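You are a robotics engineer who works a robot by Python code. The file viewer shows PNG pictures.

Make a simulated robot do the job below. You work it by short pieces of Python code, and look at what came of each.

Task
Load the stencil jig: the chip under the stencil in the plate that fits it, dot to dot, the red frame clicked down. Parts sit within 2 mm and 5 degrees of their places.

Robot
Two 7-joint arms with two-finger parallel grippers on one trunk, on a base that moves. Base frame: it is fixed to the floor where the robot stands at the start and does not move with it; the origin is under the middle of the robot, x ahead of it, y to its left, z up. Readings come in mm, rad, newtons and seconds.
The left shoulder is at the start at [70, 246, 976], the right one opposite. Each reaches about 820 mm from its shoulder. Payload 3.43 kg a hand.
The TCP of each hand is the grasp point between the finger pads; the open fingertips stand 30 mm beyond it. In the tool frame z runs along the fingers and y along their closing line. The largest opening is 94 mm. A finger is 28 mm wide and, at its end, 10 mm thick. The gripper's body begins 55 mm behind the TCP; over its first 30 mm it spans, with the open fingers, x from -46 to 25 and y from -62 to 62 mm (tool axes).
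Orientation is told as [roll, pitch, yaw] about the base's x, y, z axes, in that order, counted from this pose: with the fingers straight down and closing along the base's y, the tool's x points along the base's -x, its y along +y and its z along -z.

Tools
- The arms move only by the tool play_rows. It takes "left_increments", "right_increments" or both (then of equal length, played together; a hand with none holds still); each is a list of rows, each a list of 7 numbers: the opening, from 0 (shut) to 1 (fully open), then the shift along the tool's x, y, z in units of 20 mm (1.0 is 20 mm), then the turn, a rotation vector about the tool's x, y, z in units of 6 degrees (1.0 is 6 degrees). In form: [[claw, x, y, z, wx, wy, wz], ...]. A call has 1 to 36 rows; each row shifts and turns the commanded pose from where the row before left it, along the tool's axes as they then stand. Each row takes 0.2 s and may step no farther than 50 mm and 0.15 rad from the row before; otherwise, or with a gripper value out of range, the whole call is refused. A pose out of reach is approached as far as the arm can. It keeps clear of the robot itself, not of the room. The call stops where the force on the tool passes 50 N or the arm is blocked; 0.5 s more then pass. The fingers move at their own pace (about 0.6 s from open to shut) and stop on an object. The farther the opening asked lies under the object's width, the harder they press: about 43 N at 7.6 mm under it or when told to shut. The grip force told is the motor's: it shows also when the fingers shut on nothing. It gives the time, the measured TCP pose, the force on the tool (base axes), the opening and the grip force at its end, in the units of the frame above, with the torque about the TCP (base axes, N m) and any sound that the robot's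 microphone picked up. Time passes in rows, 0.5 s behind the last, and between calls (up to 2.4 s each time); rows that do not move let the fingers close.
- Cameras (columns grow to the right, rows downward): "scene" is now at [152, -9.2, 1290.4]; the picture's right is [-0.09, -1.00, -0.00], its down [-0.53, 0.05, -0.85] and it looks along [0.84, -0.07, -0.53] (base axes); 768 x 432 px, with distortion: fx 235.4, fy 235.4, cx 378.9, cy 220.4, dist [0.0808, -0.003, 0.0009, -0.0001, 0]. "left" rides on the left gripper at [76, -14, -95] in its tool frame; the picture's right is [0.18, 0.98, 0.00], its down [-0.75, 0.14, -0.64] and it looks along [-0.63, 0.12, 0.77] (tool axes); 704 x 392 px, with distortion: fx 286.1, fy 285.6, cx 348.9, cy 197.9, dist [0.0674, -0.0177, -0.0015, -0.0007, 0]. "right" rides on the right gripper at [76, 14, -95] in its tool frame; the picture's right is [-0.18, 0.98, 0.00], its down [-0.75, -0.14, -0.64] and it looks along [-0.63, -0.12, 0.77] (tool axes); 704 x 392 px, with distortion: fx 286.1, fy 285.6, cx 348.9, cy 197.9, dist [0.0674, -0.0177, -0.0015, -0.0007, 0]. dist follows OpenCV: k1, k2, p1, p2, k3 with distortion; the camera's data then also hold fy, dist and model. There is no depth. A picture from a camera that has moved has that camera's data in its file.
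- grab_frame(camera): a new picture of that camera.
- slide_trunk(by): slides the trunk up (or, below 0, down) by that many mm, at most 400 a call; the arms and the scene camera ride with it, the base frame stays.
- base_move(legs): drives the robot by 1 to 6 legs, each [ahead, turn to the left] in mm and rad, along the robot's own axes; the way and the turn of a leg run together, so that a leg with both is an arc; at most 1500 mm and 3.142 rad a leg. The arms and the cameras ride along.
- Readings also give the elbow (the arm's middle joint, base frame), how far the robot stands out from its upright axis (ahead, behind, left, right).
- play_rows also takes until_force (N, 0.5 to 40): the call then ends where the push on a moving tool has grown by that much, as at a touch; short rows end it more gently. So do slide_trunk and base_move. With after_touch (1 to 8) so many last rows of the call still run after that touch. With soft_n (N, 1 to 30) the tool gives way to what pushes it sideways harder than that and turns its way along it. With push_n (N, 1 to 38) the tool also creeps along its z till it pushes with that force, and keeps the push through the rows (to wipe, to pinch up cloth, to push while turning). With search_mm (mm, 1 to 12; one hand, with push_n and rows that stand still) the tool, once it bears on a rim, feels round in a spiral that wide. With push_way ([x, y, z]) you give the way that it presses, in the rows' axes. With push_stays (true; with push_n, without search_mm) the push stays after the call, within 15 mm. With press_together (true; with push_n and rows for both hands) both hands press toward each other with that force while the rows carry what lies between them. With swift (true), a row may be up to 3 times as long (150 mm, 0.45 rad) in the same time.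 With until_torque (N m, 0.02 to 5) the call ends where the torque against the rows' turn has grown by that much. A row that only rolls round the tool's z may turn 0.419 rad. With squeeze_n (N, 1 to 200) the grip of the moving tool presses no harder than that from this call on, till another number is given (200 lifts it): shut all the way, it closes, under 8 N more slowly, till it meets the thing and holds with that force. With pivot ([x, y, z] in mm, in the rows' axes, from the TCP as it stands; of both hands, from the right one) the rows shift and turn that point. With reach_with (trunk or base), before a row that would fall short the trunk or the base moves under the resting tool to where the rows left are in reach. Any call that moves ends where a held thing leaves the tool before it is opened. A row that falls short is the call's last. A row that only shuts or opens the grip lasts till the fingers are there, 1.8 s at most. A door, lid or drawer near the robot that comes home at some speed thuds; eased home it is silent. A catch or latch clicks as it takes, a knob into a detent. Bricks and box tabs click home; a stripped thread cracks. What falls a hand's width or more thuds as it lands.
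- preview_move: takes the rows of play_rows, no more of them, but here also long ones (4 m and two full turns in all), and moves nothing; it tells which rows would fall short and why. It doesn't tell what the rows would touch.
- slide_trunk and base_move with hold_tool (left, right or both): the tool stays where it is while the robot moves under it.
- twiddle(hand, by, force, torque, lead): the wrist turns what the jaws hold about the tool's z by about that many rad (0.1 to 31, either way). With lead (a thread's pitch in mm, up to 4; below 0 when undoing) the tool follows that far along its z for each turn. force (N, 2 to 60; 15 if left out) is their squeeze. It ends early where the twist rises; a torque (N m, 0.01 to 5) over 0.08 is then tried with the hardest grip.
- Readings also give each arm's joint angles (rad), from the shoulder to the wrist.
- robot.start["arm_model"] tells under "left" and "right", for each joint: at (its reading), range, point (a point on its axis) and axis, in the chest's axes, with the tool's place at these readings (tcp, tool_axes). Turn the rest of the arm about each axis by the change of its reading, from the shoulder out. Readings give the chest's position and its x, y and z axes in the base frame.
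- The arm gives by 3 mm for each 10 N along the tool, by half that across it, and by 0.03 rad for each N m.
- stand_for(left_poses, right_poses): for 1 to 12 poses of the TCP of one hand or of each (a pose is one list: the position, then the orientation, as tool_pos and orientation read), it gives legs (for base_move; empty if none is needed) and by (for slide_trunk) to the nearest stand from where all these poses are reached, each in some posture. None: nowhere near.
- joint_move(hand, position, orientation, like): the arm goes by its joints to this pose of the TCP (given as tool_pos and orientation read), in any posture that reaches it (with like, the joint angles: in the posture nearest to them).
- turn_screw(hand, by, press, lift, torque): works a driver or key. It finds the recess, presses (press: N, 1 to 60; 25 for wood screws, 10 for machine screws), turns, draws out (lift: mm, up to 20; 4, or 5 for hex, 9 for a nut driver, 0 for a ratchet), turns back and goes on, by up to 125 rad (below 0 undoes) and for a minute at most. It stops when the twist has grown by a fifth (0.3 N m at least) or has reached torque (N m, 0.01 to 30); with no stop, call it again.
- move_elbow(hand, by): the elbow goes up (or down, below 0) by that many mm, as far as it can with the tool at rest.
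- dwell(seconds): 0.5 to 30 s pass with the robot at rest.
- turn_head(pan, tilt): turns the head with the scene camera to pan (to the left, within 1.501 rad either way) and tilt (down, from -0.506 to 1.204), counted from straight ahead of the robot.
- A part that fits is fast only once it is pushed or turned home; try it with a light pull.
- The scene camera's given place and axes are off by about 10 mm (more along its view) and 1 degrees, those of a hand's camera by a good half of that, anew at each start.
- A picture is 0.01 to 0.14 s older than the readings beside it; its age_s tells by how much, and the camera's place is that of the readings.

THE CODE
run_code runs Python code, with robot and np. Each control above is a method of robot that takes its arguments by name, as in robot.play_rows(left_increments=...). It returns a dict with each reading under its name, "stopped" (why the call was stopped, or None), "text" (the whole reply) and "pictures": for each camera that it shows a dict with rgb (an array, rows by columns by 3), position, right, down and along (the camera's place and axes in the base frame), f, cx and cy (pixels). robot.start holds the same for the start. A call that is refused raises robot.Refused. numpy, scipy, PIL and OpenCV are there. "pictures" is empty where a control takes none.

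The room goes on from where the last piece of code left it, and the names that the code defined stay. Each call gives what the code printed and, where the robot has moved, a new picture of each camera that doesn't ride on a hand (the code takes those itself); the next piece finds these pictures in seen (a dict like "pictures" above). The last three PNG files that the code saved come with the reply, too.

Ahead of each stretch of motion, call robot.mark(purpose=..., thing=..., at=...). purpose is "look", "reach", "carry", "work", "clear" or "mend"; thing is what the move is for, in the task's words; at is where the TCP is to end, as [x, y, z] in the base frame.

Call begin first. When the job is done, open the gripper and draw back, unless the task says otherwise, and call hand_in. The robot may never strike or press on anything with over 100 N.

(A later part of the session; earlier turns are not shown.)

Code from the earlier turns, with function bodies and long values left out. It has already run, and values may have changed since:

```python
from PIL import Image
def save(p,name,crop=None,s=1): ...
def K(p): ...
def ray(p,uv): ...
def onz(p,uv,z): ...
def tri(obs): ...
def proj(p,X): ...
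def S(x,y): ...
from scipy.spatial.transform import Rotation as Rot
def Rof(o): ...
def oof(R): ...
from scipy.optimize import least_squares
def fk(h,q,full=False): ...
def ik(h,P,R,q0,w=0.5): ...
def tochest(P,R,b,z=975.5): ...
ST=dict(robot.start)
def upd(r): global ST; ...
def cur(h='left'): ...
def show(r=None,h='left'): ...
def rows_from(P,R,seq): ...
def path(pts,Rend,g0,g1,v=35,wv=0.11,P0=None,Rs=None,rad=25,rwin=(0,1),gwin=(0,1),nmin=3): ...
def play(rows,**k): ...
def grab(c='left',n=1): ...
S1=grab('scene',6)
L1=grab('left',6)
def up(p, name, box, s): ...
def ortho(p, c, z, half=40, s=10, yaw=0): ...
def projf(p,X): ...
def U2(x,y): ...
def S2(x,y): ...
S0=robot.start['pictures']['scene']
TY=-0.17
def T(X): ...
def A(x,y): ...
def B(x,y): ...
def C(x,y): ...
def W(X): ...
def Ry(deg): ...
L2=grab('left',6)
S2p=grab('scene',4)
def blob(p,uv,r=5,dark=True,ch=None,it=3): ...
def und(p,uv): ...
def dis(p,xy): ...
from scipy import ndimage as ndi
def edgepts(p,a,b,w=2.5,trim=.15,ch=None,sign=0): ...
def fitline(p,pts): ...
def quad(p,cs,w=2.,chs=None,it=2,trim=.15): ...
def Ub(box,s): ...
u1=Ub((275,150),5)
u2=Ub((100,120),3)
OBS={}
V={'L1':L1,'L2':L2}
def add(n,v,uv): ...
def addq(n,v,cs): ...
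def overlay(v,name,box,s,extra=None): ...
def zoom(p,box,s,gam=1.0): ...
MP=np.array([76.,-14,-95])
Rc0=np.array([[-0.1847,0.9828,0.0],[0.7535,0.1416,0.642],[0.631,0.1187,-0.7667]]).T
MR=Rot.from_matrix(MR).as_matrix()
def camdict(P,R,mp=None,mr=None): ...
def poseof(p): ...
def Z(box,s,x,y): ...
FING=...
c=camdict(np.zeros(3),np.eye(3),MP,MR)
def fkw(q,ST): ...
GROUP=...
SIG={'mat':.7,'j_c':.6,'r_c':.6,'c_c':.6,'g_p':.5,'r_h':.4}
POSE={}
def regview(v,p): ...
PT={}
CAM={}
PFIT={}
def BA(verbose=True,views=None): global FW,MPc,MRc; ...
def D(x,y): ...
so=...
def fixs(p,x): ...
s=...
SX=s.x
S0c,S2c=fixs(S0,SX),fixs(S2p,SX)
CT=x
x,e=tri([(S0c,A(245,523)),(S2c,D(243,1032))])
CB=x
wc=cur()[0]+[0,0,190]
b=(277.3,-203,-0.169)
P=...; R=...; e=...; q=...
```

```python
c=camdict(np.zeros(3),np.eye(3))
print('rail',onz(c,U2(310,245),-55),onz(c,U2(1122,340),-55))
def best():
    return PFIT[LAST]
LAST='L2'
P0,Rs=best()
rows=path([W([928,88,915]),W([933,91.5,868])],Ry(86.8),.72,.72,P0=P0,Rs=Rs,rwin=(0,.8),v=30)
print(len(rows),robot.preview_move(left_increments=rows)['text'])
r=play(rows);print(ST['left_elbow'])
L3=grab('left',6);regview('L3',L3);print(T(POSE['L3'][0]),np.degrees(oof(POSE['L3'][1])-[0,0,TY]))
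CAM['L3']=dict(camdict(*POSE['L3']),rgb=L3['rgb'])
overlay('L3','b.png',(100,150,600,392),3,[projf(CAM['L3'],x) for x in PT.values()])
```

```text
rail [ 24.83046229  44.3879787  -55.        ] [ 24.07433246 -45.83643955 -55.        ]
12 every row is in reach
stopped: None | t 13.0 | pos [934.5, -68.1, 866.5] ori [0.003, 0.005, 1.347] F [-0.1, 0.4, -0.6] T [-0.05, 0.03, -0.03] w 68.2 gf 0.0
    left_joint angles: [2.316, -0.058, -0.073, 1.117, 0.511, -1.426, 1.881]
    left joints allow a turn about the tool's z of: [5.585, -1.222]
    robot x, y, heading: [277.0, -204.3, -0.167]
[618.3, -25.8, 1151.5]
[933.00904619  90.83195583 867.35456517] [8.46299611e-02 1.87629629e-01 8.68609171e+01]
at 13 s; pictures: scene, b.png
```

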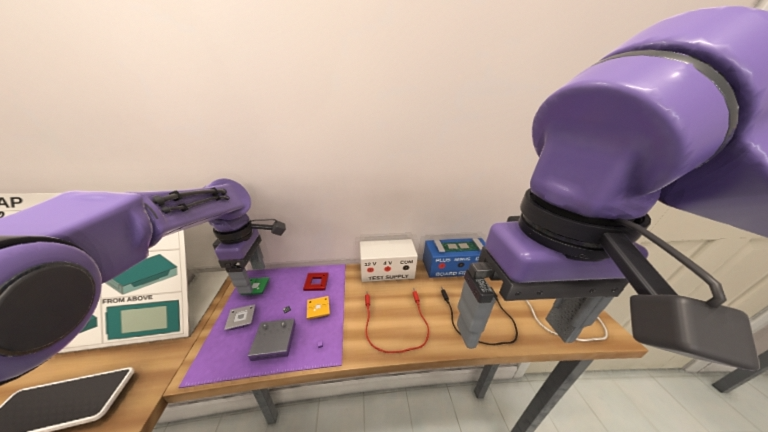

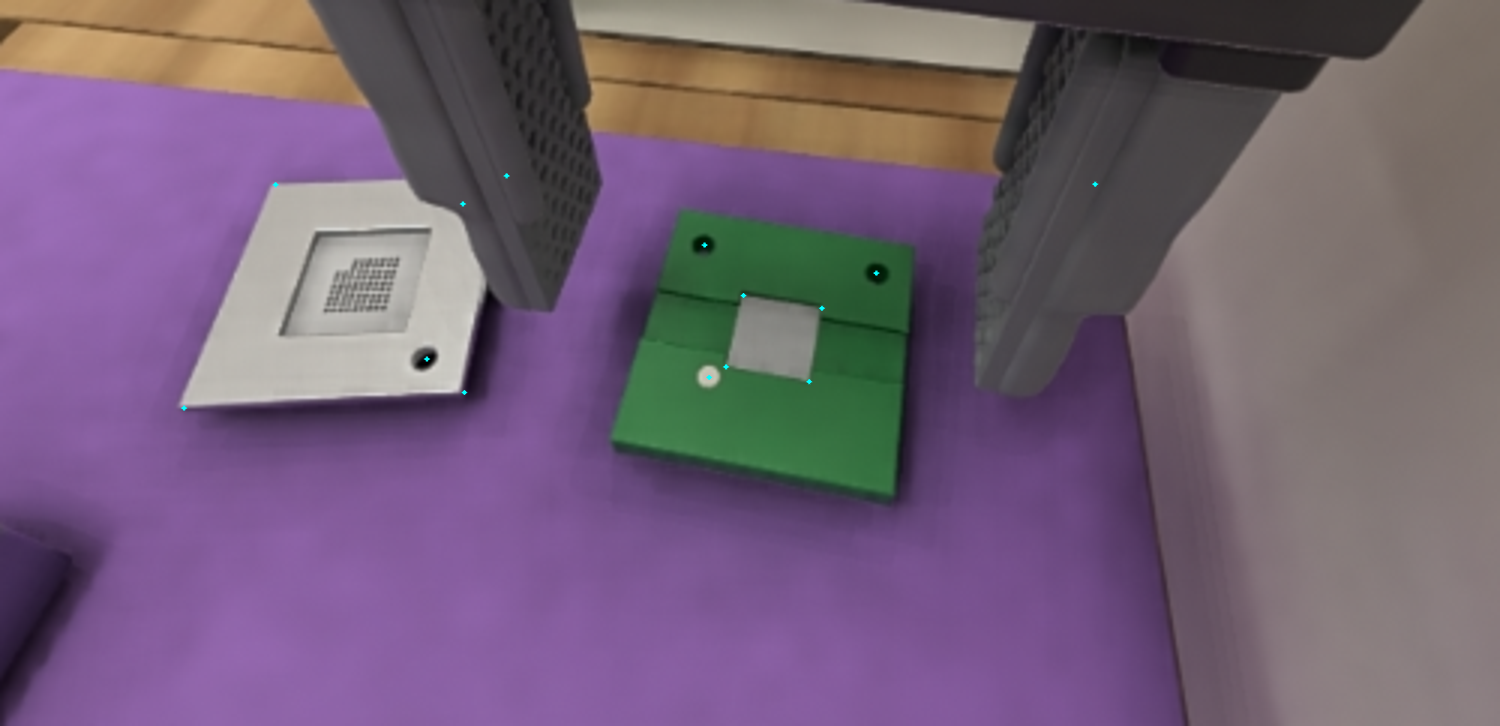

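```python
u3=Ub((100,150),3)
add('g_h0','L3',blob(L3,u3(876,273),7));add('g_h1','L3',blob(L3,u3(704,245),7));add('g_dot','L3',blob(L3,u3(709,377),6,False))
add('s_h1','L3',blob(L3,u3(425,359),7))
addq('g_p','L3',quad(L3,[u3(823,308),u3(809,381),u3(726,367),u3(743,295)],1.2))
def corner(p,a,b,c,ch=None,w=2):
    l1=fitline(p,edgepts(p,a,b,w,.1,ch));l2=fitline(p,edgepts(p,b,c,w,.1,ch));x=np.cross(l1,l2);return dis(p,x[:2]/x[2])[0]
add('s_c3','L3',corner(L3,u3(181,408),u3(274,184),u3(400,180),[0,1,0]))
add('s_c2','L3',corner(L3,u3(463,391),u3(181,408),u3(274,184),[0,1,0]))
add('s_c1','L3',corner(L3,u3(484,295),u3(463,391),u3(181,408),[0,1,0]))
# g_p order: p0 far-left, p1 far-right, p2 near-right, p3 near-left (table frame)
LAST='L3';BA()
Image.fromarray(zoom(L3,(295,210,415,330),10,.7)).save('a.png')
Image.fromarray(ortho(CAM['L3'],W([933,91.5,0]),PT['g_h0'][2],32,16,TY+np.radians(86.8))).save('b.png')
```

```text
rms 0.42 mount [-3.22  1.02 -2.66] [-0.18  0.34 -0.17] sd [0.46 0.46 0.37 0.53 0.61 0.46] fw 13.22
L1 [ 0.19  0.55 -0.23] [0.5 0.1 0.2] mrad
L2 [-0.25 -0.54  0.22] [-0.4 -0.  -0.2] mrad
L3 [ 0.05 -0.    0.01] [ 0.1 -0.1  0.2] mrad
{'c': (np.float64(801.9), np.float64(1.5)), 'g': (np.float64(813.3), np.float64(1.0)), 'gp': (np.float64(811.9), np.float64(1.0)), 'j': (np.float64(821.1), np.float64(2.2)), 'm': (np.float64(800.5), np.float64(2.0)), 'r': (np.float64(807.5), np.float64(3.5)), 's': (np.float64(809.8), np.float64(0.8))}
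g_h0 [952.  107.7 813.3] [0.1, 0.2, 0.1]
g_h1 [916.2 109.8 813.3] [0.1, 0.0, 0.1]
g_dot [922.3  81.9 813.3] [0.1, 0.0, 0.1]
s_h0 [861.2 115.6 809.8] [0.1, 0.1]
s_h1 [867.5  80.2 809.8] [0.3, 0.1, 0.2]
c_dot [861.1   7.9 801.9] [0.1, 0.1]
s_c0 [868.1 124.1 809.8] [0.1, 0.1]
s_c1 [876.6  74.8 809.8] [0.3, 0.1, 0.1]
s_c2 [827.3  66.2 809.8] [0.3, 0.1, 0.1]
s_c3 [818.7 115.5 809.8] [0.2, 0.1, 0.1]
c_c0 [862.3  10.8 801.9] [0.7, 0.4]
c_c1 [869.3  -1.6 801.9] [0.2, 0.1]
c_c2 [856.   -9.  801.9] [0.4, 0.2]
c_c3 [848.5   4.4 801.9] [0.6, 0.4]
g_p0 [941.6  99.3 811.9] [0.2, 0.1, 0.0]
g_p1 [940.7  84.2 811.9] [0.2, 0.1, 0.1]
g_p2 [925.   84.9 811.9] [0.1, 0.2, 0.1]
g_p3 [925.8 100.  811.9] [0.0, 0.1, 0.1]
r_h0 [955.1 -75.7 807.5] [0.2, 0.1]
j_c0 [818.2  41.8 821.1] [0.4, 0.3]
mat_BL [1002.5  145.9  800.5] [0.9, 0.6]
mat_FL [723.9 147.6 800.5] [0.4, 0.5]
r_c0 [967.9 -31.5 807.5] [0.2, 0.1]
at 13 s; pictures: a.png, b.png
```

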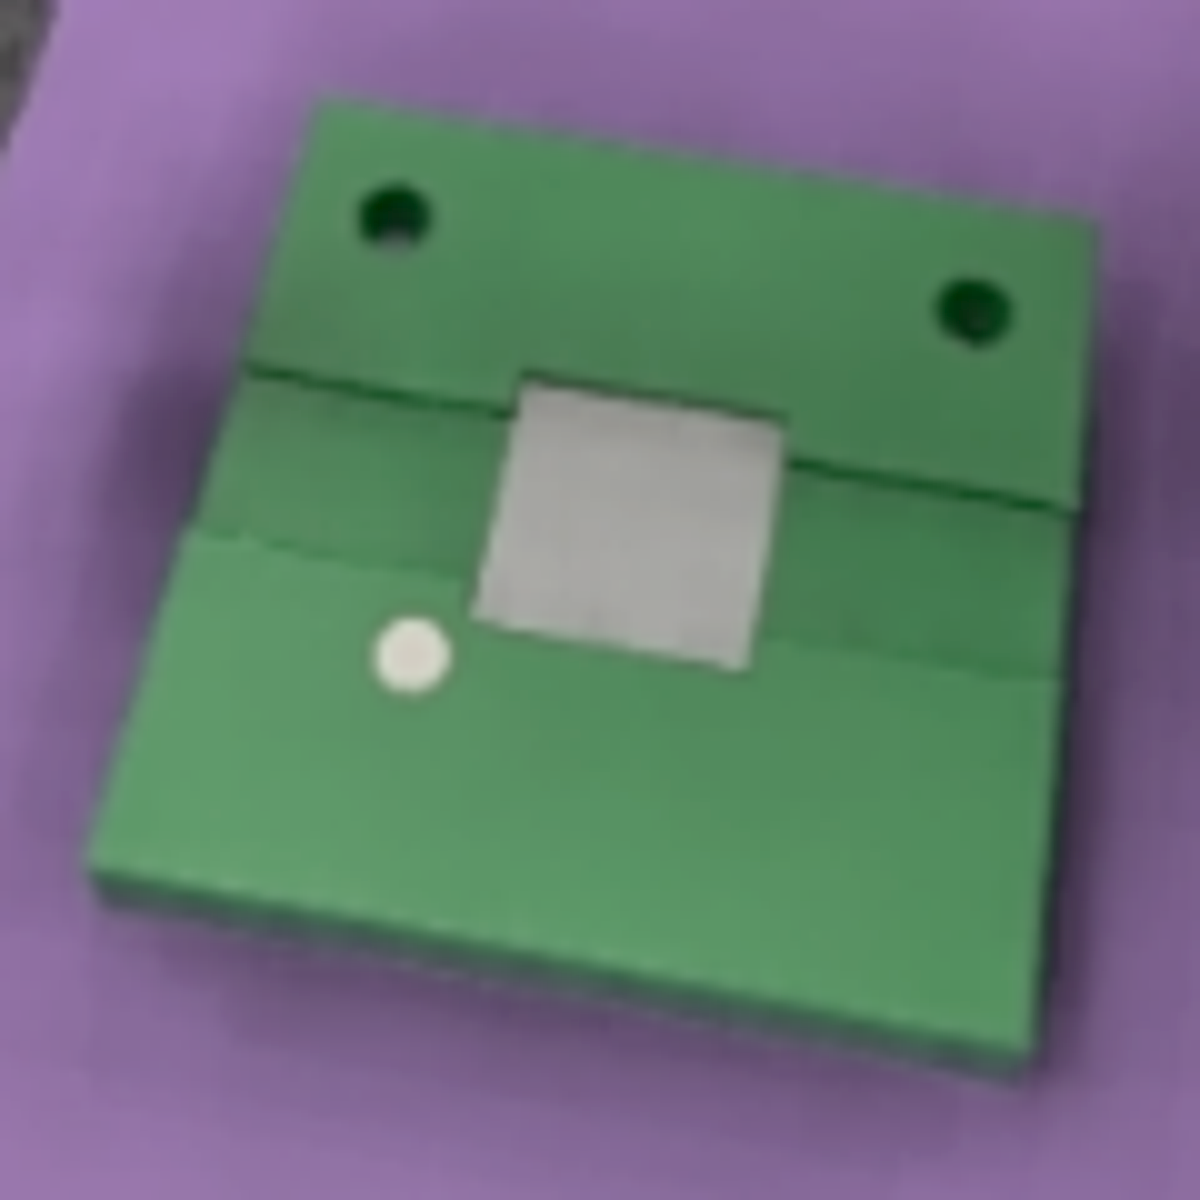

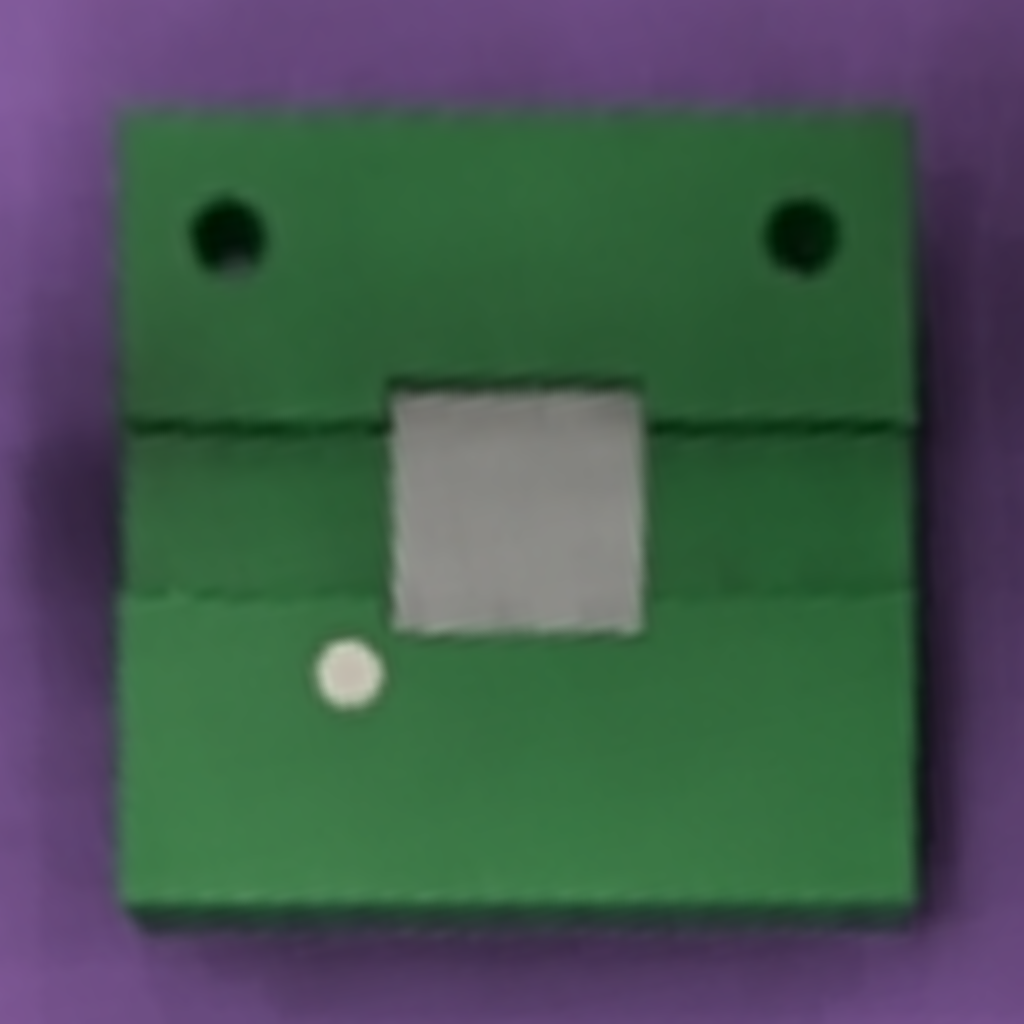

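```python
hm=(PT['g_h0']+PT['g_h1'])/2;dh=T(PT['g_h0']-PT['g_h1']);gy=90+np.degrees(np.arctan2(dh[1],dh[0]));print(gy)
tgt=W([933.2,91.85,838.8])
robot.mark(purpose='reach',thing='green plate',at=[float(x) for x in tgt.round(1)])
P0,Rs=best()
rows=path([tgt],Ry(gy),.72,.63,P0=P0,Rs=Rs,v=9)
rows+=[[.63,0,0,0,0,0,0],[0,0,0,0,0,0,0],[0,0,0,0,0,0,0]]
r=play(rows,squeeze_n=20)
L4=grab('left',6);regview('L4',L4);print(T(POSE['L4'][0]),np.degrees(oof(POSE['L4'][1])-[0,0,TY]))
Image.fromarray(zoom(L4,(250,170,480,330),6,.7)).save('a.png')
```

```text
86.72621188396795
stopped: None | t 15.4 | pos [934.7, -65.9, 837.7] ori [0.001, -0.006, 1.347] F [-0.6, 0.0, 0.0] T [-0.02, 0.03, -0.01] w 49.7 gf 16.4
    left_mean force: [0.12, -0.25, -0.02]
    left_joint angles: [2.278, -0.066, -0.082, 1.145, 0.489, -1.346, 1.848]
    left joints allow a turn about the tool's z of: [5.585, -1.222]
    robot x, y, heading: [277.0, -204.3, -0.167]
[931.51392643  92.68950012 836.96048007] [ 0.09369429 -0.30672463 86.84532742]
at 15 s; pictures: scene, a.png
```

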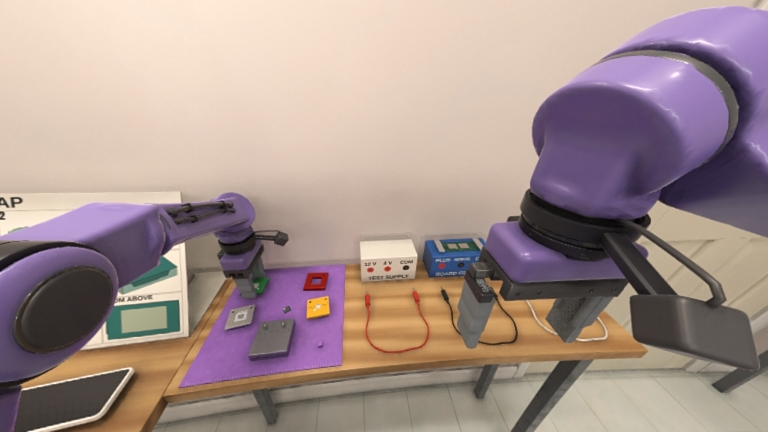

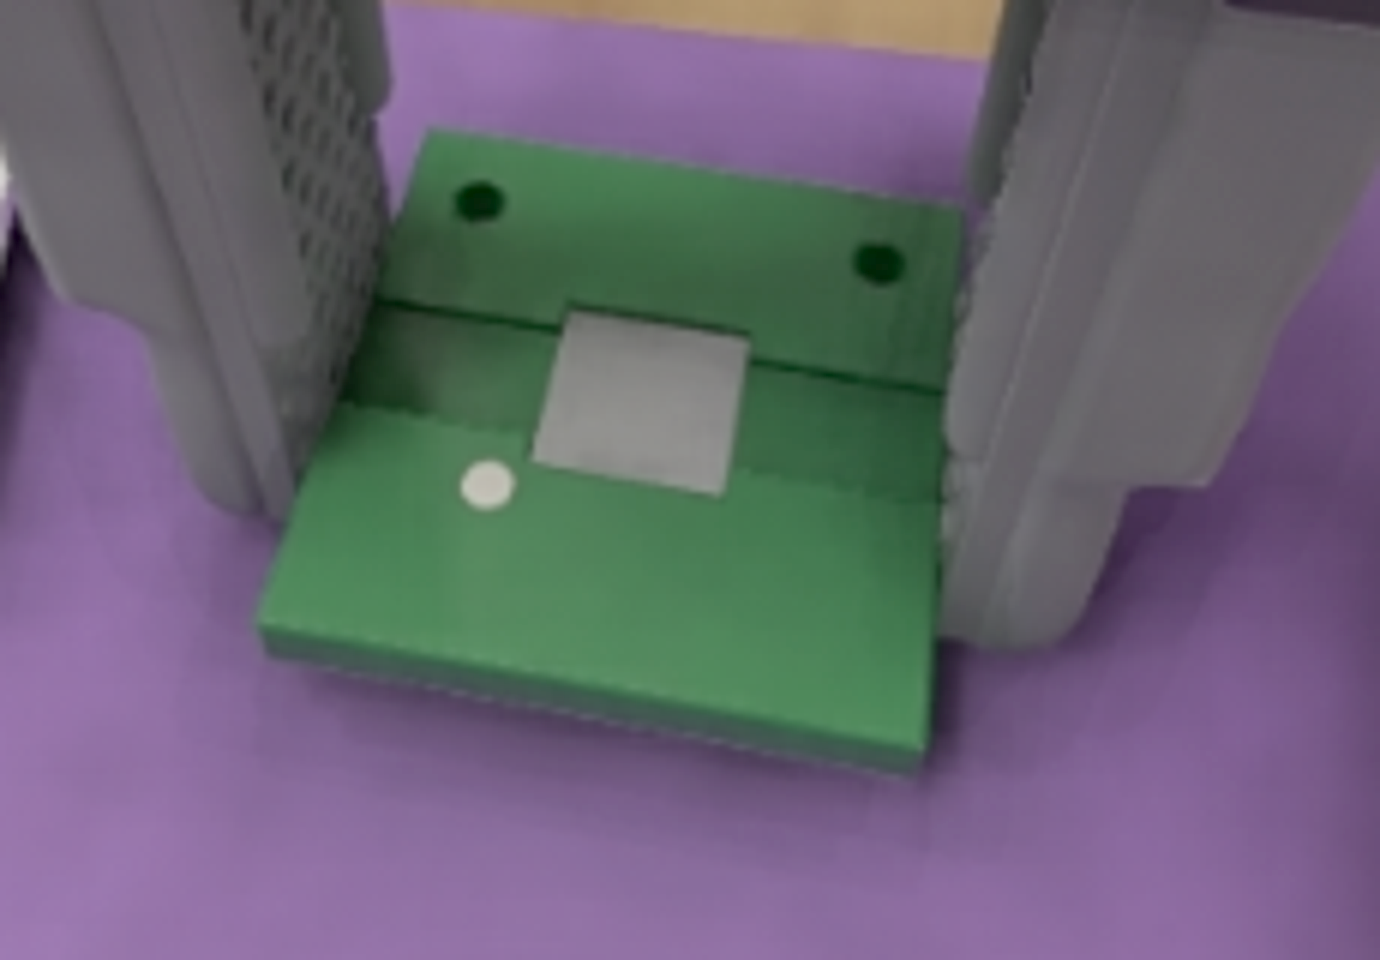

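```python
u4=Ub((250,170),6)
CT0=lambda:camdict(np.zeros(3),np.eye(3))
gobs={'hR':blob(L4,u4(879,264),8),'hL':blob(L4,u4(480,202),8),'dot':blob(L4,u4(488,485),7,False)}
# plate model (tool-like axes: x toward camera, y left, z down), origin top centre
print(T(PT['g_dot']-PT['g_h1']))
GM={'hR':(-17,-18,0),'hL':(-17,18,0),'dot':(10.5,10.5,0)}
def fitobj(cam,model,obs,x0,tilt=.01,sig=.2):
    ns=list(obs);M=np.array([model[n] for n in ns],float);O=np.array([obs[n] for n in ns])
    f=lambda x:np.r_[((projf(cam,Rot.from_rotvec(x[3:]).apply(M)+x[:3])-O)/sig).ravel(),x[3:5]/tilt]
    s=least_squares(f,x0);sd=np.sqrt(np.diag(np.linalg.inv(s.jac.T@s.jac)))
    print('pos',s.x[:3].round(2),'rot deg',np.degrees(s.x[3:]).round(2),'sd',sd[:3].round(2),np.degrees(sd[3:]).round(2),'res px',(s.fun[:-2]*sig).round(2))
    return s.x
GM.update({'cFL':(-25,25,0),'cFR':(-25,-25,0),'cNL':(25,25,0),'cNR':(25,-25,0),'pNL':(8,8,0),'pNR':(8,-8,0)})
gobs['cFL']=corner(L4,u4(400,205),u4(429,128),u4(962,207),[-1,2,-1]);gobs['cFR']=corner(L4,u4(429,128),u4(962,207),u4(945,380),[-1,2,-1])
for n,uv in gobs.items(): print(n,onz(CT0(),uv,24.5).round(2))
xg=fitobj(CT0(),GM,gobs,[0,0,25,0,0,0])
CAM['L4']=dict(camdict(*POSE['L4']),rgb=L4['rgb'])
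overlay('L4','a.png',(100,150,600,392),3,[projf(CAM['L4'],x) for x in PT.values()])
Image.fromarray(np.hstack([zoom(L1,(355,260,420,305),12),zoom(L2,(315,347,355,392),12)])).save('b.png')
```

```text
[  6.04440114 -27.86485094   0.        ]
hR [-16.89 -17.66  24.5 ]
hL [-16.95  18.3   24.5 ]
dot [10.25 10.78 24.5 ]
cFL [-24.91  25.21  24.5 ]
cFR [-24.58 -24.46  24.5 ]
pos [-0.45  0.38 25.11] rot deg [-0.4   0.47 -0.06] sd [0.21 0.09 0.35] [0.28 0.37 0.18] res px [ 0.18 -0.08 -0.13  0.02  0.03 -0.07  0.    0.   -0.1   0.14]
at 15 s; pictures: a.png, b.png
```

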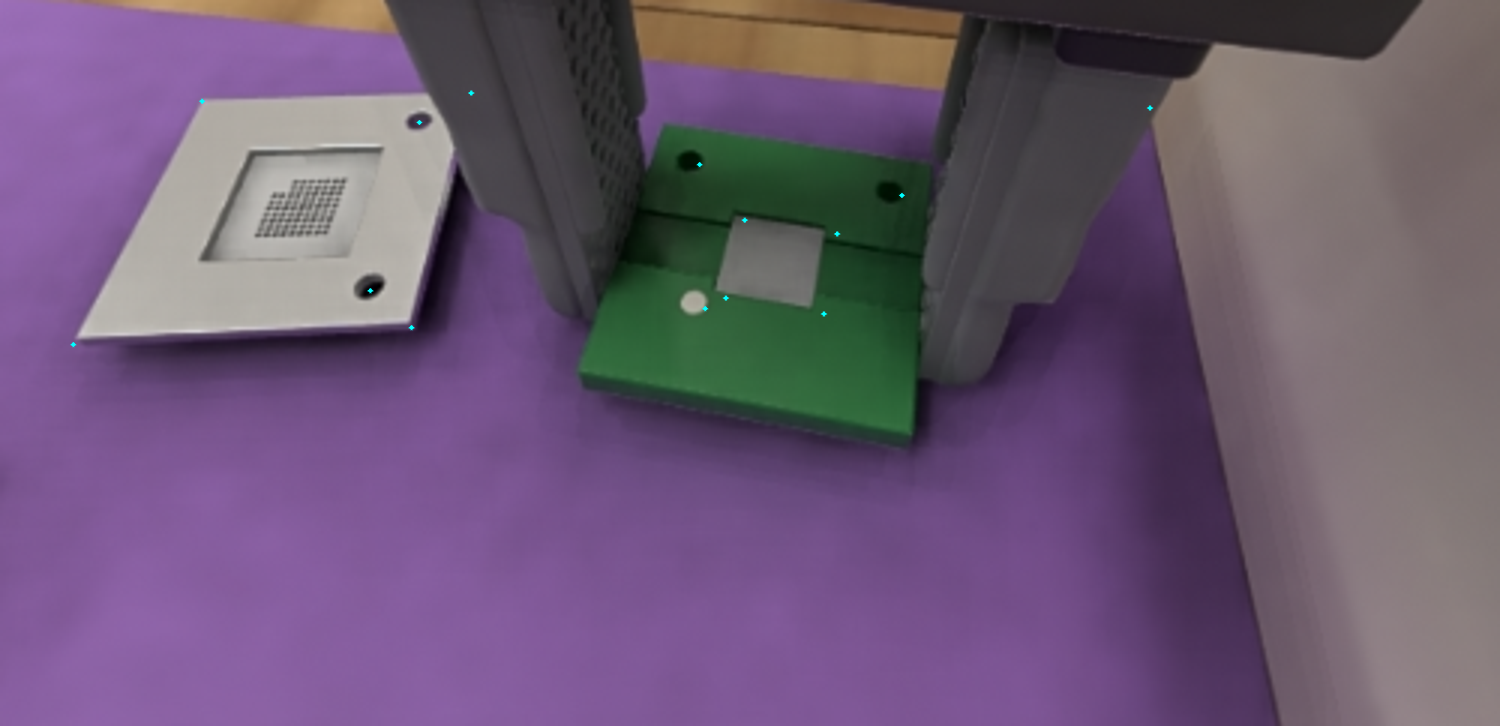

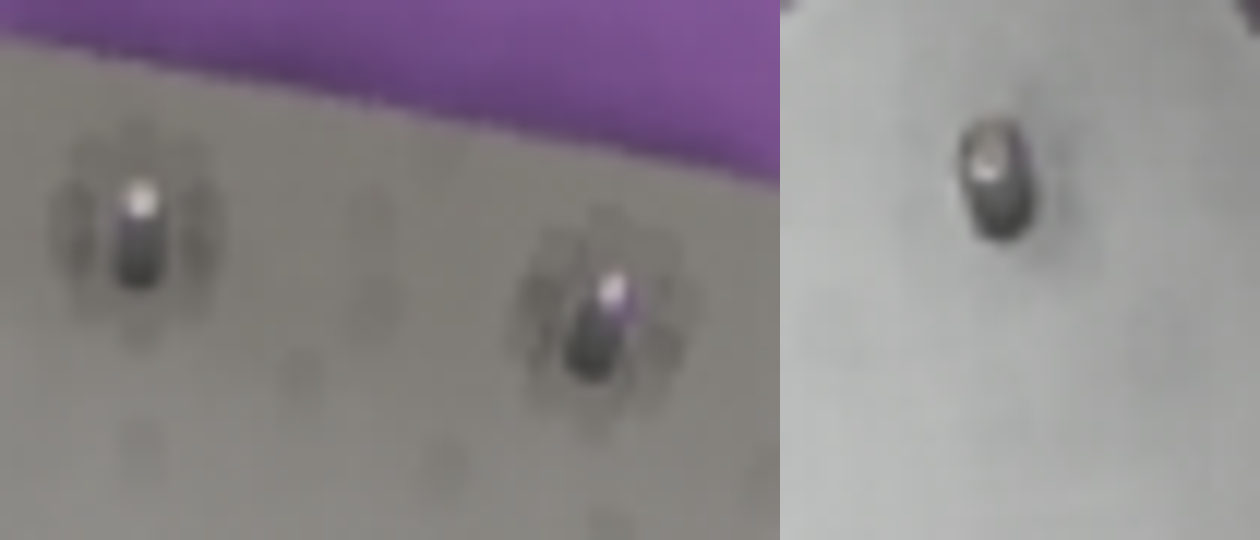

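```python
add('s_h0','L4',blob(L4,u3(419,121),7));add('s_h1','L4',blob(L4,u3(369,286),8))
add('s_c3','L4',corner(L4,u3(77,338),u3(202,99),u3(420,94),[0,1,0]))
add('s_c2','L4',corner(L4,u3(411,325),u3(77,338),u3(202,99),[0,1,0]))
add('s_c1','L4',corner(L4,u3(450,180),u3(411,325),u3(77,338),[0,1,0]))
jq=quad(L1,[u1(391,565),u1(741,631),u1(722,1027),u1(313,936)],1.5,chs=[[-1,2,-1],[-1,2,-1],[0,1,0],[-1,2,-1]])
add('j_c0','L1',jq[0]);add('j_c0','L2',corner(L2,u2(490,810),u2(721,623),u2(845,805),[0,1,0]))
LAST='L4';BA()
print(T(PFIT['L4'][0]),np.degrees(oof(PFIT['L4'][1])-[0,0,TY]),T(PFIT['L3'][0]),np.degrees(oof(PFIT['L3'][1])-[0,0,TY]))
for z in (818,820,822):
    print(z,[T(onz(CAM['L1'],c,z))[:2].round(1) for c in jq])
    print('  pin feet',T(onz(CAM['L1'],Z((355,260),12,138,266),z)).round(1),T(onz(CAM['L1'],Z((355,260),12,591,357),z)).round(1),T(onz(CAM['L2'],Z((315,347),12,1002-780,210),z)).round(1))
print('pin tip',T(tri([(CAM['L1'],Z((355,260),12,141,205)),(CAM['L2'],Z((315,347),12,990-780,150))])[0]))
```

```text
rms 0.48 mount [-3.18  0.7  -2.62] [-0.27  0.32 -0.23] sd [0.42 0.42 0.36 0.49 0.53 0.45] fw 13.23
L1 [ 0.08  0.52 -0.39] [0.4 0.3 0.1] mrad
L2 [-0.28 -0.4   0.15] [-0.4  0.  -0.4] mrad
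L3 [-0.12  0.39 -0.11] [ 0.1 -0.2 -0.1] mrad
L4 [ 0.33 -0.5   0.33] [0.3 0.1 0.6] mrad
{'c': (np.float64(801.8), np.float64(1.4)), 'g': (np.float64(813.3), np.float64(0.8)), 'gp': (np.float64(811.9), np.float64(0.9)), 'j': (np.float64(821.9), np.float64(2.5)), 'm': (np.float64(800.8), np.float64(2.0)), 'r': (np.float64(807.5), np.float64(3.3)), 's': (np.float64(809.9), np.float64(0.6))}
g_h0 [951.8 108.  813.3] [0.1, 0.2, 0.1]
g_h1 [916.  110.1 813.3] [0.1, 0.0, 0.1]
g_dot [922.1  82.2 813.3] [0.1, 0.1, 0.1]
s_h0 [861.  115.7 809.9] [0.1, 0.1, 0.2]
s_h1 [867.3  80.5 809.9] [0.3, 0.1, 0.2, 0.0]
c_dot [860.9   8.2 801.8] [0.1, 0.1]
s_c0 [867.9 124.4 809.9] [0.1, 0.1]
s_c1 [876.3  75.  809.9] [0.4, 0.2, 0.1, 0.2]
s_c2 [827.1  66.6 809.9] [0.4, 0.2, 0.2, 0.3]
s_c3 [818.5 115.7 809.9] [0.2, 0.1, 0.0, 0.2]
c_c0 [862.2  11.1 801.8] [0.7, 0.4]
c_c1 [869.2  -1.3 801.8] [0.2, 0.1]
c_c2 [855.9  -8.7 801.8] [0.4, 0.2]
c_c3 [848.3   4.7 801.8] [0.6, 0.4]
g_p0 [941.4  99.6 811.9] [0.3, 0.1, 0.0]
g_p1 [940.5  84.5 811.9] [0.2, 0.1, 0.1]
g_p2 [924.8  85.2 811.9] [0.1, 0.2, 0.1]
g_p3 [925.6 100.3 811.9] [0.0, 0.1, 0.1]
r_h0 [954.8 -75.3 807.5] [0.2, 0.1]
j_c0 [817.9  42.1 821.9] [0.9, 0.5]
mat_BL [1002.   146.2  800.8] [0.9, 0.6]
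mat_FL [723.6 147.7 800.8] [0.5, 0.6]
r_c0 [967.6 -31.1 807.5] [0.2, 0.1]
[931.92430464  92.25414583 837.28619456] [ 0.10329278 -0.32129015 86.88024042] [932.82448886  91.19234489 867.24675794] [7.24897298e-02 1.76885450e-01 8.68561569e+01]
818 [array([820.1,  43.4]), array([819.6, -27. ]), array([750.3, -26.6]), array([750.4,  43.5])]
  pin feet [802.5  26.2 818. ] [802.1 -10.  818. ] [801.2  26.5 818. ]
820 [array([819.2,  43.2]), array([818.6, -26.7]), array([749.8, -26.3]), array([749.9,  43.3])]
  pin feet [801.7  26.2 820. ] [801.3  -9.8 820. ] [801.1  26.1 820. ]
822 [array([818.2,  43. ]), array([817.7, -26.4]), array([749.4, -26. ]), array([749.5,  43.1])]
  pin feet [800.9  26.1 822. ] [800.5  -9.7 822. ] [801.   25.8 822. ]
pin tip [801.46800628  26.42219154 832.45533327]
at 15 s; pictures: none, as the robot has not moved
```

```python
JC=np.array([784.4,8.3]);JY=-0.4
tgt=W([JC[0]-0.4,JC[1]-0.35,873])
robot.mark(purpose='carry',thing='green plate',at=[float(x) for x in W([JC[0],JC[1],850]).round(1)])
P0,Rs=best()
rows=path([P0+[0,0,48],tgt+[0,0,16],tgt],Ry(JY),0,0,P0=P0,Rs=Rs,v=24,wv=.13,rwin=(.2,.93),rad=30)
print(len(rows),robot.preview_move(left_increments=rows)['text'])
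r=play(rows)
L5=grab('left',6);regview('L5',L5);print(T(POSE['L5'][0]),np.degrees(oof(POSE['L5'][1])-[0,0,TY]))
CAM['L5']=dict(camdict(*POSE['L5']),rgb=L5['rgb'])
def sq(c,h,z,yaw=0):
    a=np.radians(yaw);Rr=np.array([[np.cos(a),-np.sin(a)],[np.sin(a),np.cos(a)]])
    return np.array([W(np.r_[np.array(c[:2])+Rr@[h*i,h*j],z]) for i,j in [(1,1),(1,-1),(-1,-1),(-1,1),(1,1)]])
overlay('L5','b.png',(100,130,600,392),3,[projf(CAM['L5'],x) for x in PT.values()]+[projf(CAM['L5'],sq(JC,35,819,JY))])
```

```text
22 every row is in reach
stopped: None | t 20.2 | pos [773.2, -123.3, 873.8] ori [-0.001, -0.003, -0.178] F [0.1, 0.3, 0.3] T [0.02, -0.01, 0.0] w 49.7 gf 17.1
    left_joint angles: [2.756, 0.113, 0.318, 1.857, 0.037, -1.121, 0.709]
    left joints allow a turn about the tool's z of: [5.236, -1.92]
    robot x, y, heading: [277.0, -204.3, -0.167]
[782.42028688   9.06888133 874.5036774 ] [-0.04422591 -0.22241492 -0.52903682]
at 20 s; pictures: scene, b.png
```

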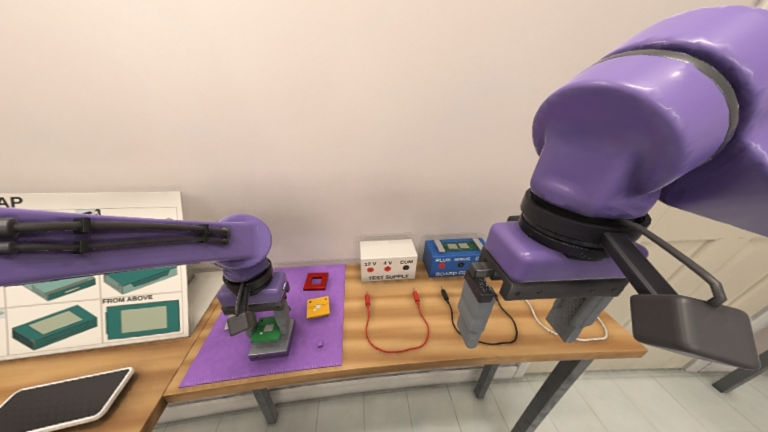

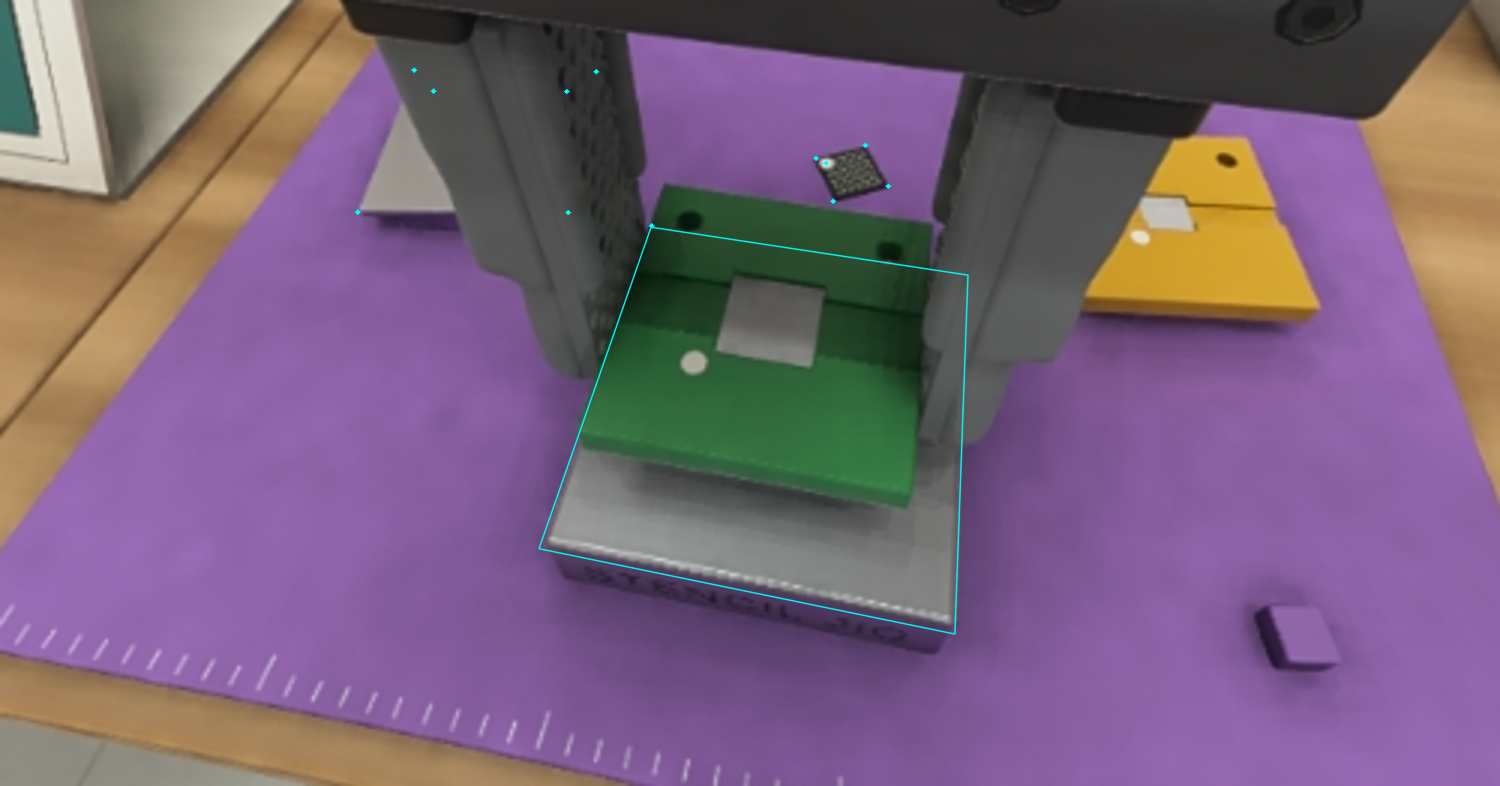

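```python
u5=Ub((100,130),3)
Image.fromarray(zoom(L5,(270,265,430,355),9,.8)).save('a.png')
o1=ortho(CAM['L1'],W([775,8,0]),819,50,7,TY);o5=ortho(CAM['L5'],W([775,8,0]),819,50,7,TY)
Image.fromarray(np.hstack([o1,o5])).save('b.png')
o1=ortho(CAM['L1'],W([760,30,0]),800.5,130,5,TY)[450:900];o5=ortho(CAM['L5'],W([760,30,0]),800.5,130,5,TY)[450:900]
Image.fromarray(np.vstack([o1,o5])).save('c.png')
```

```text
at 20 s; pictures: a.png, b.png, c.png
```

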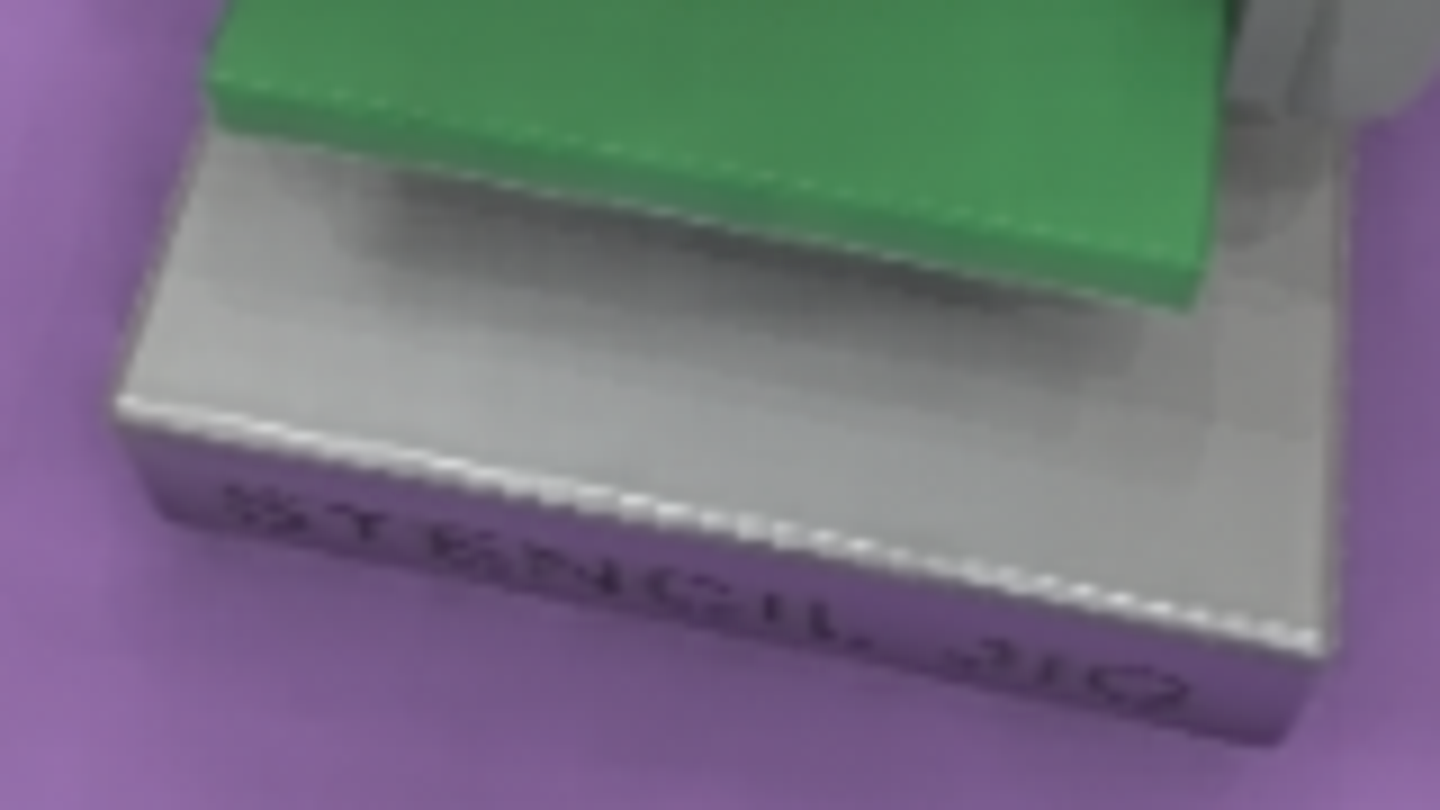

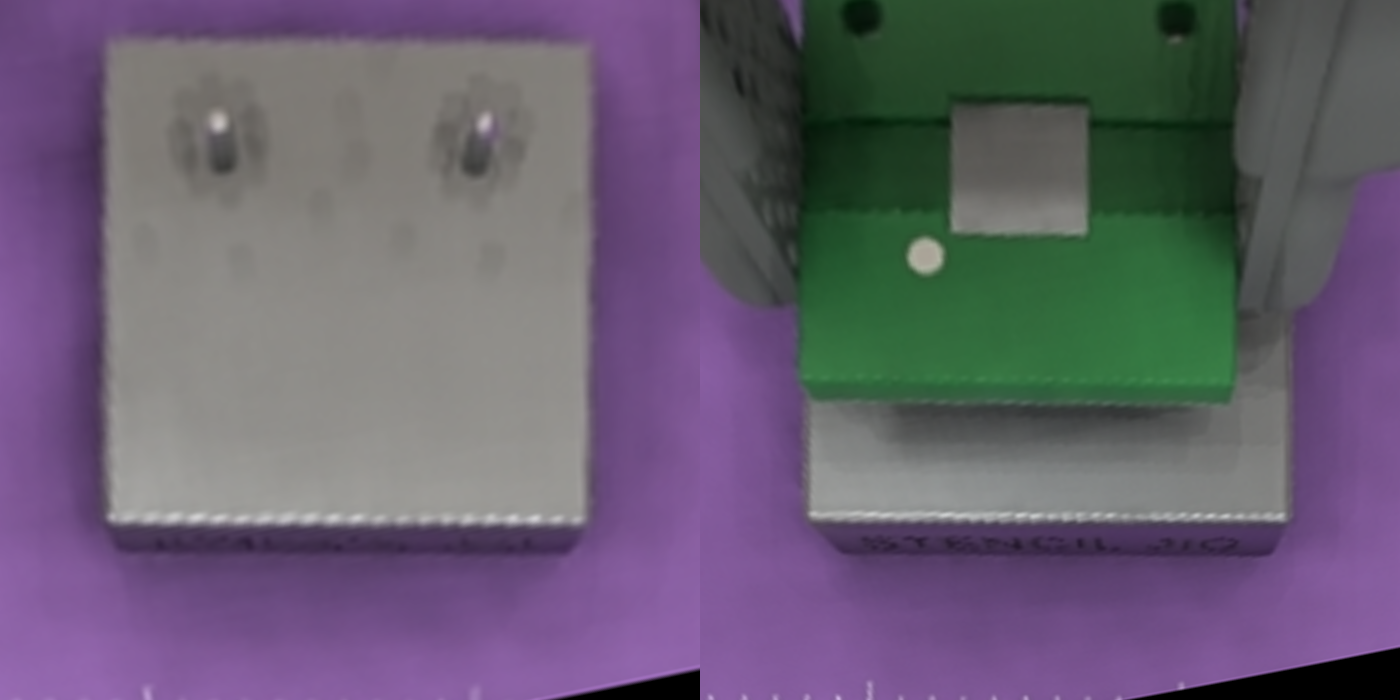

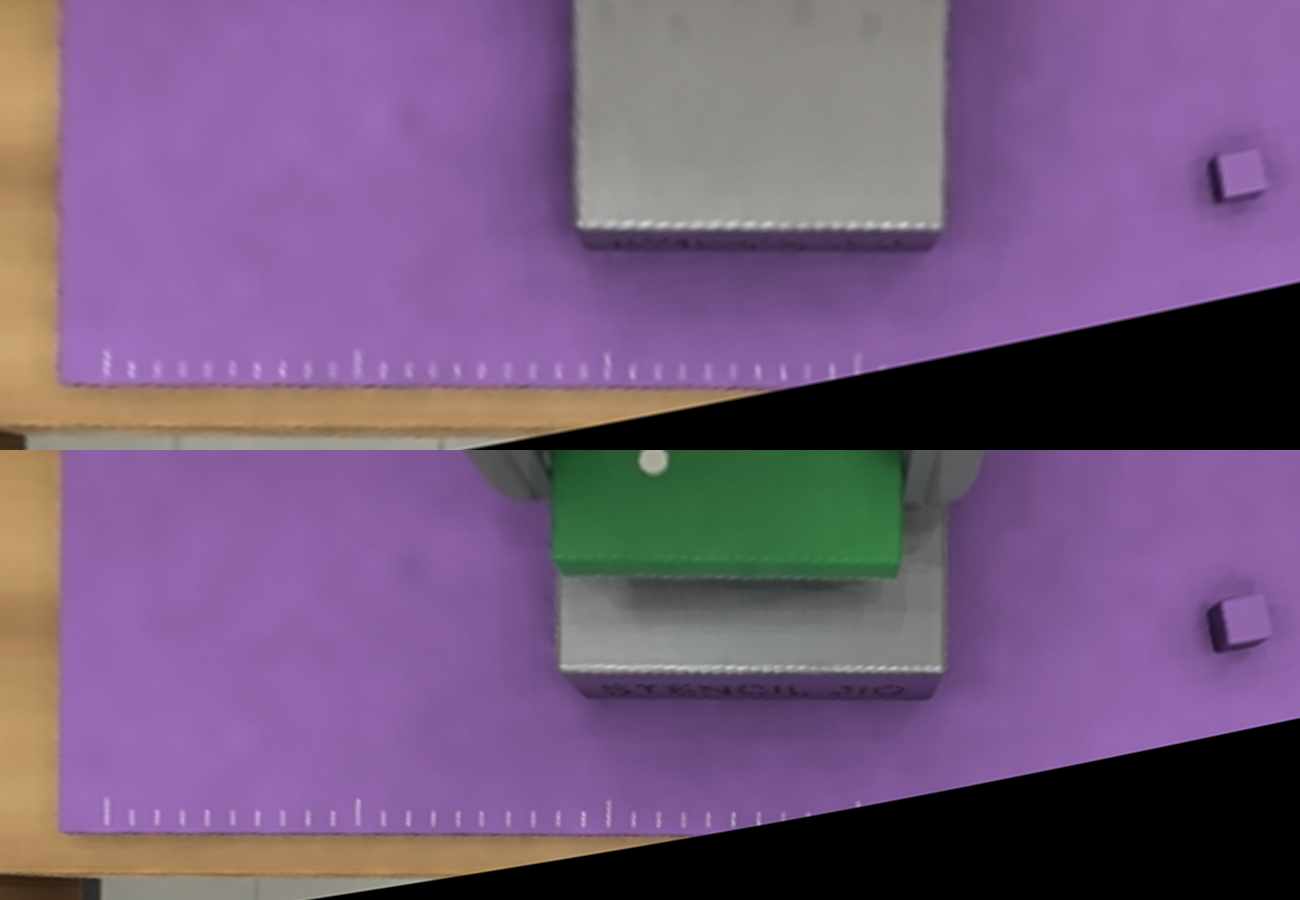

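```python
add('c_dot','L5',blob(L5,u5(826,163),4,False,[0,1,0]))
add('s_c3','L5',corner(L5,u5(455,212),u5(359,211),u5(400,112),[0,1,0]))
def autoblob(v,X,r,dark=True,ch=None): return blob(V[v],projf(CAM[v],X)[0],r,dark,ch)
def tick(v,y,x0=729.5,z=800.5):
    """centre of a long ruler tick near table-y, by centroid in a top view"""
    c=W([x0,y,0]);o=ortho(CAM[v],c,z,5,20,TY).astype(float)[...,1]
    o=o-np.median(o);o[:,:60]=0;o[:,-60:]=0;o=ndi.gaussian_filter(o,3)
    prof=o[60:140].mean(0);j=np.arange(200);w=np.clip(prof-.4*prof.max(),0,None);jc=(w*j).sum()/w.sum()
    col=o[:,int(jc)-4:int(jc)+5].mean(1);ii=np.where(col>.4*col.max())[0];ic=(ii[0]+ii[-1])/2
    X=W([x0-((ic+.5)/20-5),y-((jc+.5)/20-5),z]);return projf(CAM[v],X)[0],T(X).round(2)
for k,y in enumerate((138.6,88.4,38.4)):
    for v in ('L1','L5'):
        uv,X=tick(v,y,727.6);add('mat_t%d'%k,v,uv);print(k,v,X)
def jigfit(cam,p,vis,z=819):
    """near highlight line and the two side outlines in a top view"""
    o=ortho(dict(cam,rgb=p['rgb']),W([775,8,0]),z,50,10,TY).astype(float)
    g=ndi.gaussian_filter(o[...,1],2);pur=ndi.gaussian_filter(o[...,1]/(o[...,0]+o[...,2]),2)
    xs=[];cols=np.arange(200,800,10)
    gg=-np.gradient(g,axis=0)
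    for j in cols: xs.append(715+gg[715:775,j-5:j+5].mean(1).argmax())
    k=np.polyfit(cols-500,xs,1);xn=775+50-(k[1]+.5)/10;yaw=-np.degrees(k[0])
    gp=np.gradient(pur,axis=1)[vis[0]:vis[1]].mean(0)
    yl=8+50-(120+gp[120:190].argmax()+.5)/10;yr=8+50-(810+(-gp[810:880]).argmax()+.5)/10
    return dict(xn=round(xn,2),yc=round((yl+yr)/2,2),w=round(yl-yr,2),yaw=round(yaw,2))
LAST='L5';BA(False);print(T(PFIT['L5'][0]),np.degrees(oof(PFIT['L5'][1])-[0,0,TY]),MPc)
print(jigfit(CAM['L1'],L1,(620,720)),jigfit(CAM['L5'],L5,(620,720)))
for z in (819,820): print('pin feet',T(onz(CAM['L1'],Z((355,260),12,138,266),z)).round(2),T(onz(CAM['L1'],Z((355,260),12,591,357),z)).round(2))
g5={n:blob(L5,gobs[n],8 if n!='dot' else 7,n!='dot') for n in('hR','hL','dot')};print({n:(g5[n]-gobs[n]).round(2) for n in g5})
xg=fitobj(CT0(),GM,gobs,[0,0,25,0,0,0])
```

```text
0 L1 [727.32 138.62 800.5 ]
0 L5 [727.62 138.62 800.5 ]
1 L1 [727.05  88.44 800.5 ]
1 L5 [727.55  88.38 800.5 ]
2 L1 [726.72  38.45 800.5 ]
2 L5 [727.2   38.24 800.5 ]
[782.2782024    9.14090054 874.43411326] [-0.05181688 -0.22134377 -0.51840939] [ 72.88282556 -13.27221991 -97.61713246]
code24:18: RuntimeWarning: invalid value encountered in divide
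  g=ndi.gaussian_filter(o[...,1],2);pur=ndi.gaussian_filter(o[...,1]/(o[...,0]+o[...,2]),2)
{'xn': np.float64(750.26), 'yc': np.float64(8.45), 'w': np.float64(70.0), 'yaw': np.float64(-0.07)} {'xn': np.float64(750.45), 'yc': np.float64(8.35), 'w': np.float64(69.8), 'yaw': np.float64(0.0)}
pin feet [802.26  26.14 819.  ] [801.85 -10.   819.  ]
pin feet [801.85  26.1  820.  ] [801.43  -9.9  820.  ]
{'hR': array([-0.21,  0.06]), 'hL': array([0.08, 0.01]), 'dot': array([-0.1 , -0.04])}
pos [-0.42  0.35 25.07] rot deg [-0.47  0.44 -0.12] sd [0.21 0.09 0.35] [0.28 0.37 0.18] res px [ 0.18 -0.08 -0.13  0.02  0.04 -0.06 -0.   -0.01 -0.1   0.14]
at 20 s; pictures: none, as the robot has not moved
```

```python
def pr(P,R): return np.r_[T(P),np.degrees(oof(R)-[0,0,TY])].round(2)
P0,Rs=best()
rows=path([W([784.65,7.8,867])],Ry(-0.4),0,0,P0=P0,Rs=Rs,v=5)
r=play(rows)
def look(v,n=6):
    p=grab('left',n);regview(v,p);CAM[v]=dict(camdict(*POSE[v]),rgb=p['rgb']);print(v,'cam',pr(*poseof(p)),'read',pr(p['P'],p['R']));return p
L6=look('L6')
add('c_dot','L6',autoblob('L6',PT['c_dot'],4,False,[0,1,0]))
for k,y in enumerate((138.6,88.4,38.4)): add('mat_t%d'%k,'L6',tick('L6',y,727.6)[0])
def autocorner(v,a,b,c,fa=1,fc=1,ch=[0,1,0]):
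    a,b,c=[np.array(x) for x in(a,b,c)];uv=projf(CAM[v],[b+(a-b)*fa,b,b+(c-b)*fc]);return corner(V[v],*uv,ch)
add('s_c3','L6',autocorner('L6',PT['s_c2'],PT['s_c3'],PT['s_c0'],.35,.6))
LAST='L6';BA(False);print(pr(*PFIT['L5']),pr(*PFIT['L6']))
print(jigfit(CAM['L1'],L1,(620,720)),jigfit(CAM['L5'],L5,(620,720)),jigfit(CAM['L6'],L6,(660,720)))
overlay('L6','b.png',(100,130,600,392),3,[projf(CAM['L6'],x) for x in PT.values()])
```

```text
stopped: None | t 21.2 | pos [775.7, -126.3, 866.7] ori [-0.001, -0.003, -0.178] F [0.0, -0.4, -0.7] T [0.01, 0.02, 0.01] w 49.7 gf 16.6
    left_joint angles: [2.731, 0.105, 0.316, 1.85, 0.03, -1.101, 0.703]
    left joints allow a turn about the tool's z of: [5.236, -1.745]
    robot x, y, heading: [277.0, -204.3, -0.167]
L6 cam [ 7.8649e+02  7.6400e+00  8.6750e+02 -5.0000e-02 -2.3000e-01 -6.1000e-01] read [ 7.8589e+02  6.7600e+00  8.6670e+02 -6.0000e-02 -1.7000e-01 -4.6000e-01]
[ 7.8254e+02  9.0600e+00  8.7465e+02 -6.0000e-02 -2.4000e-01 -5.3000e-01] [ 7.8574e+02  7.5200e+00  8.6661e+02 -5.0000e-02 -1.8000e-01 -5.0000e-01]
{'xn': np.float64(750.56), 'yc': np.float64(8.3), 'w': np.float64(70.1), 'yaw': np.float64(-0.04)} {'xn': np.float64(750.78), 'yc': np.float64(8.25), 'w': np.float64(70.0), 'yaw': np.float64(0.04)} {'xn': np.float64(751.03), 'yc': np.float64(8.3), 'w': np.float64(69.9), 'yaw': np.float64(0.09)}
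at 21 s; pictures: scene, b.png
```

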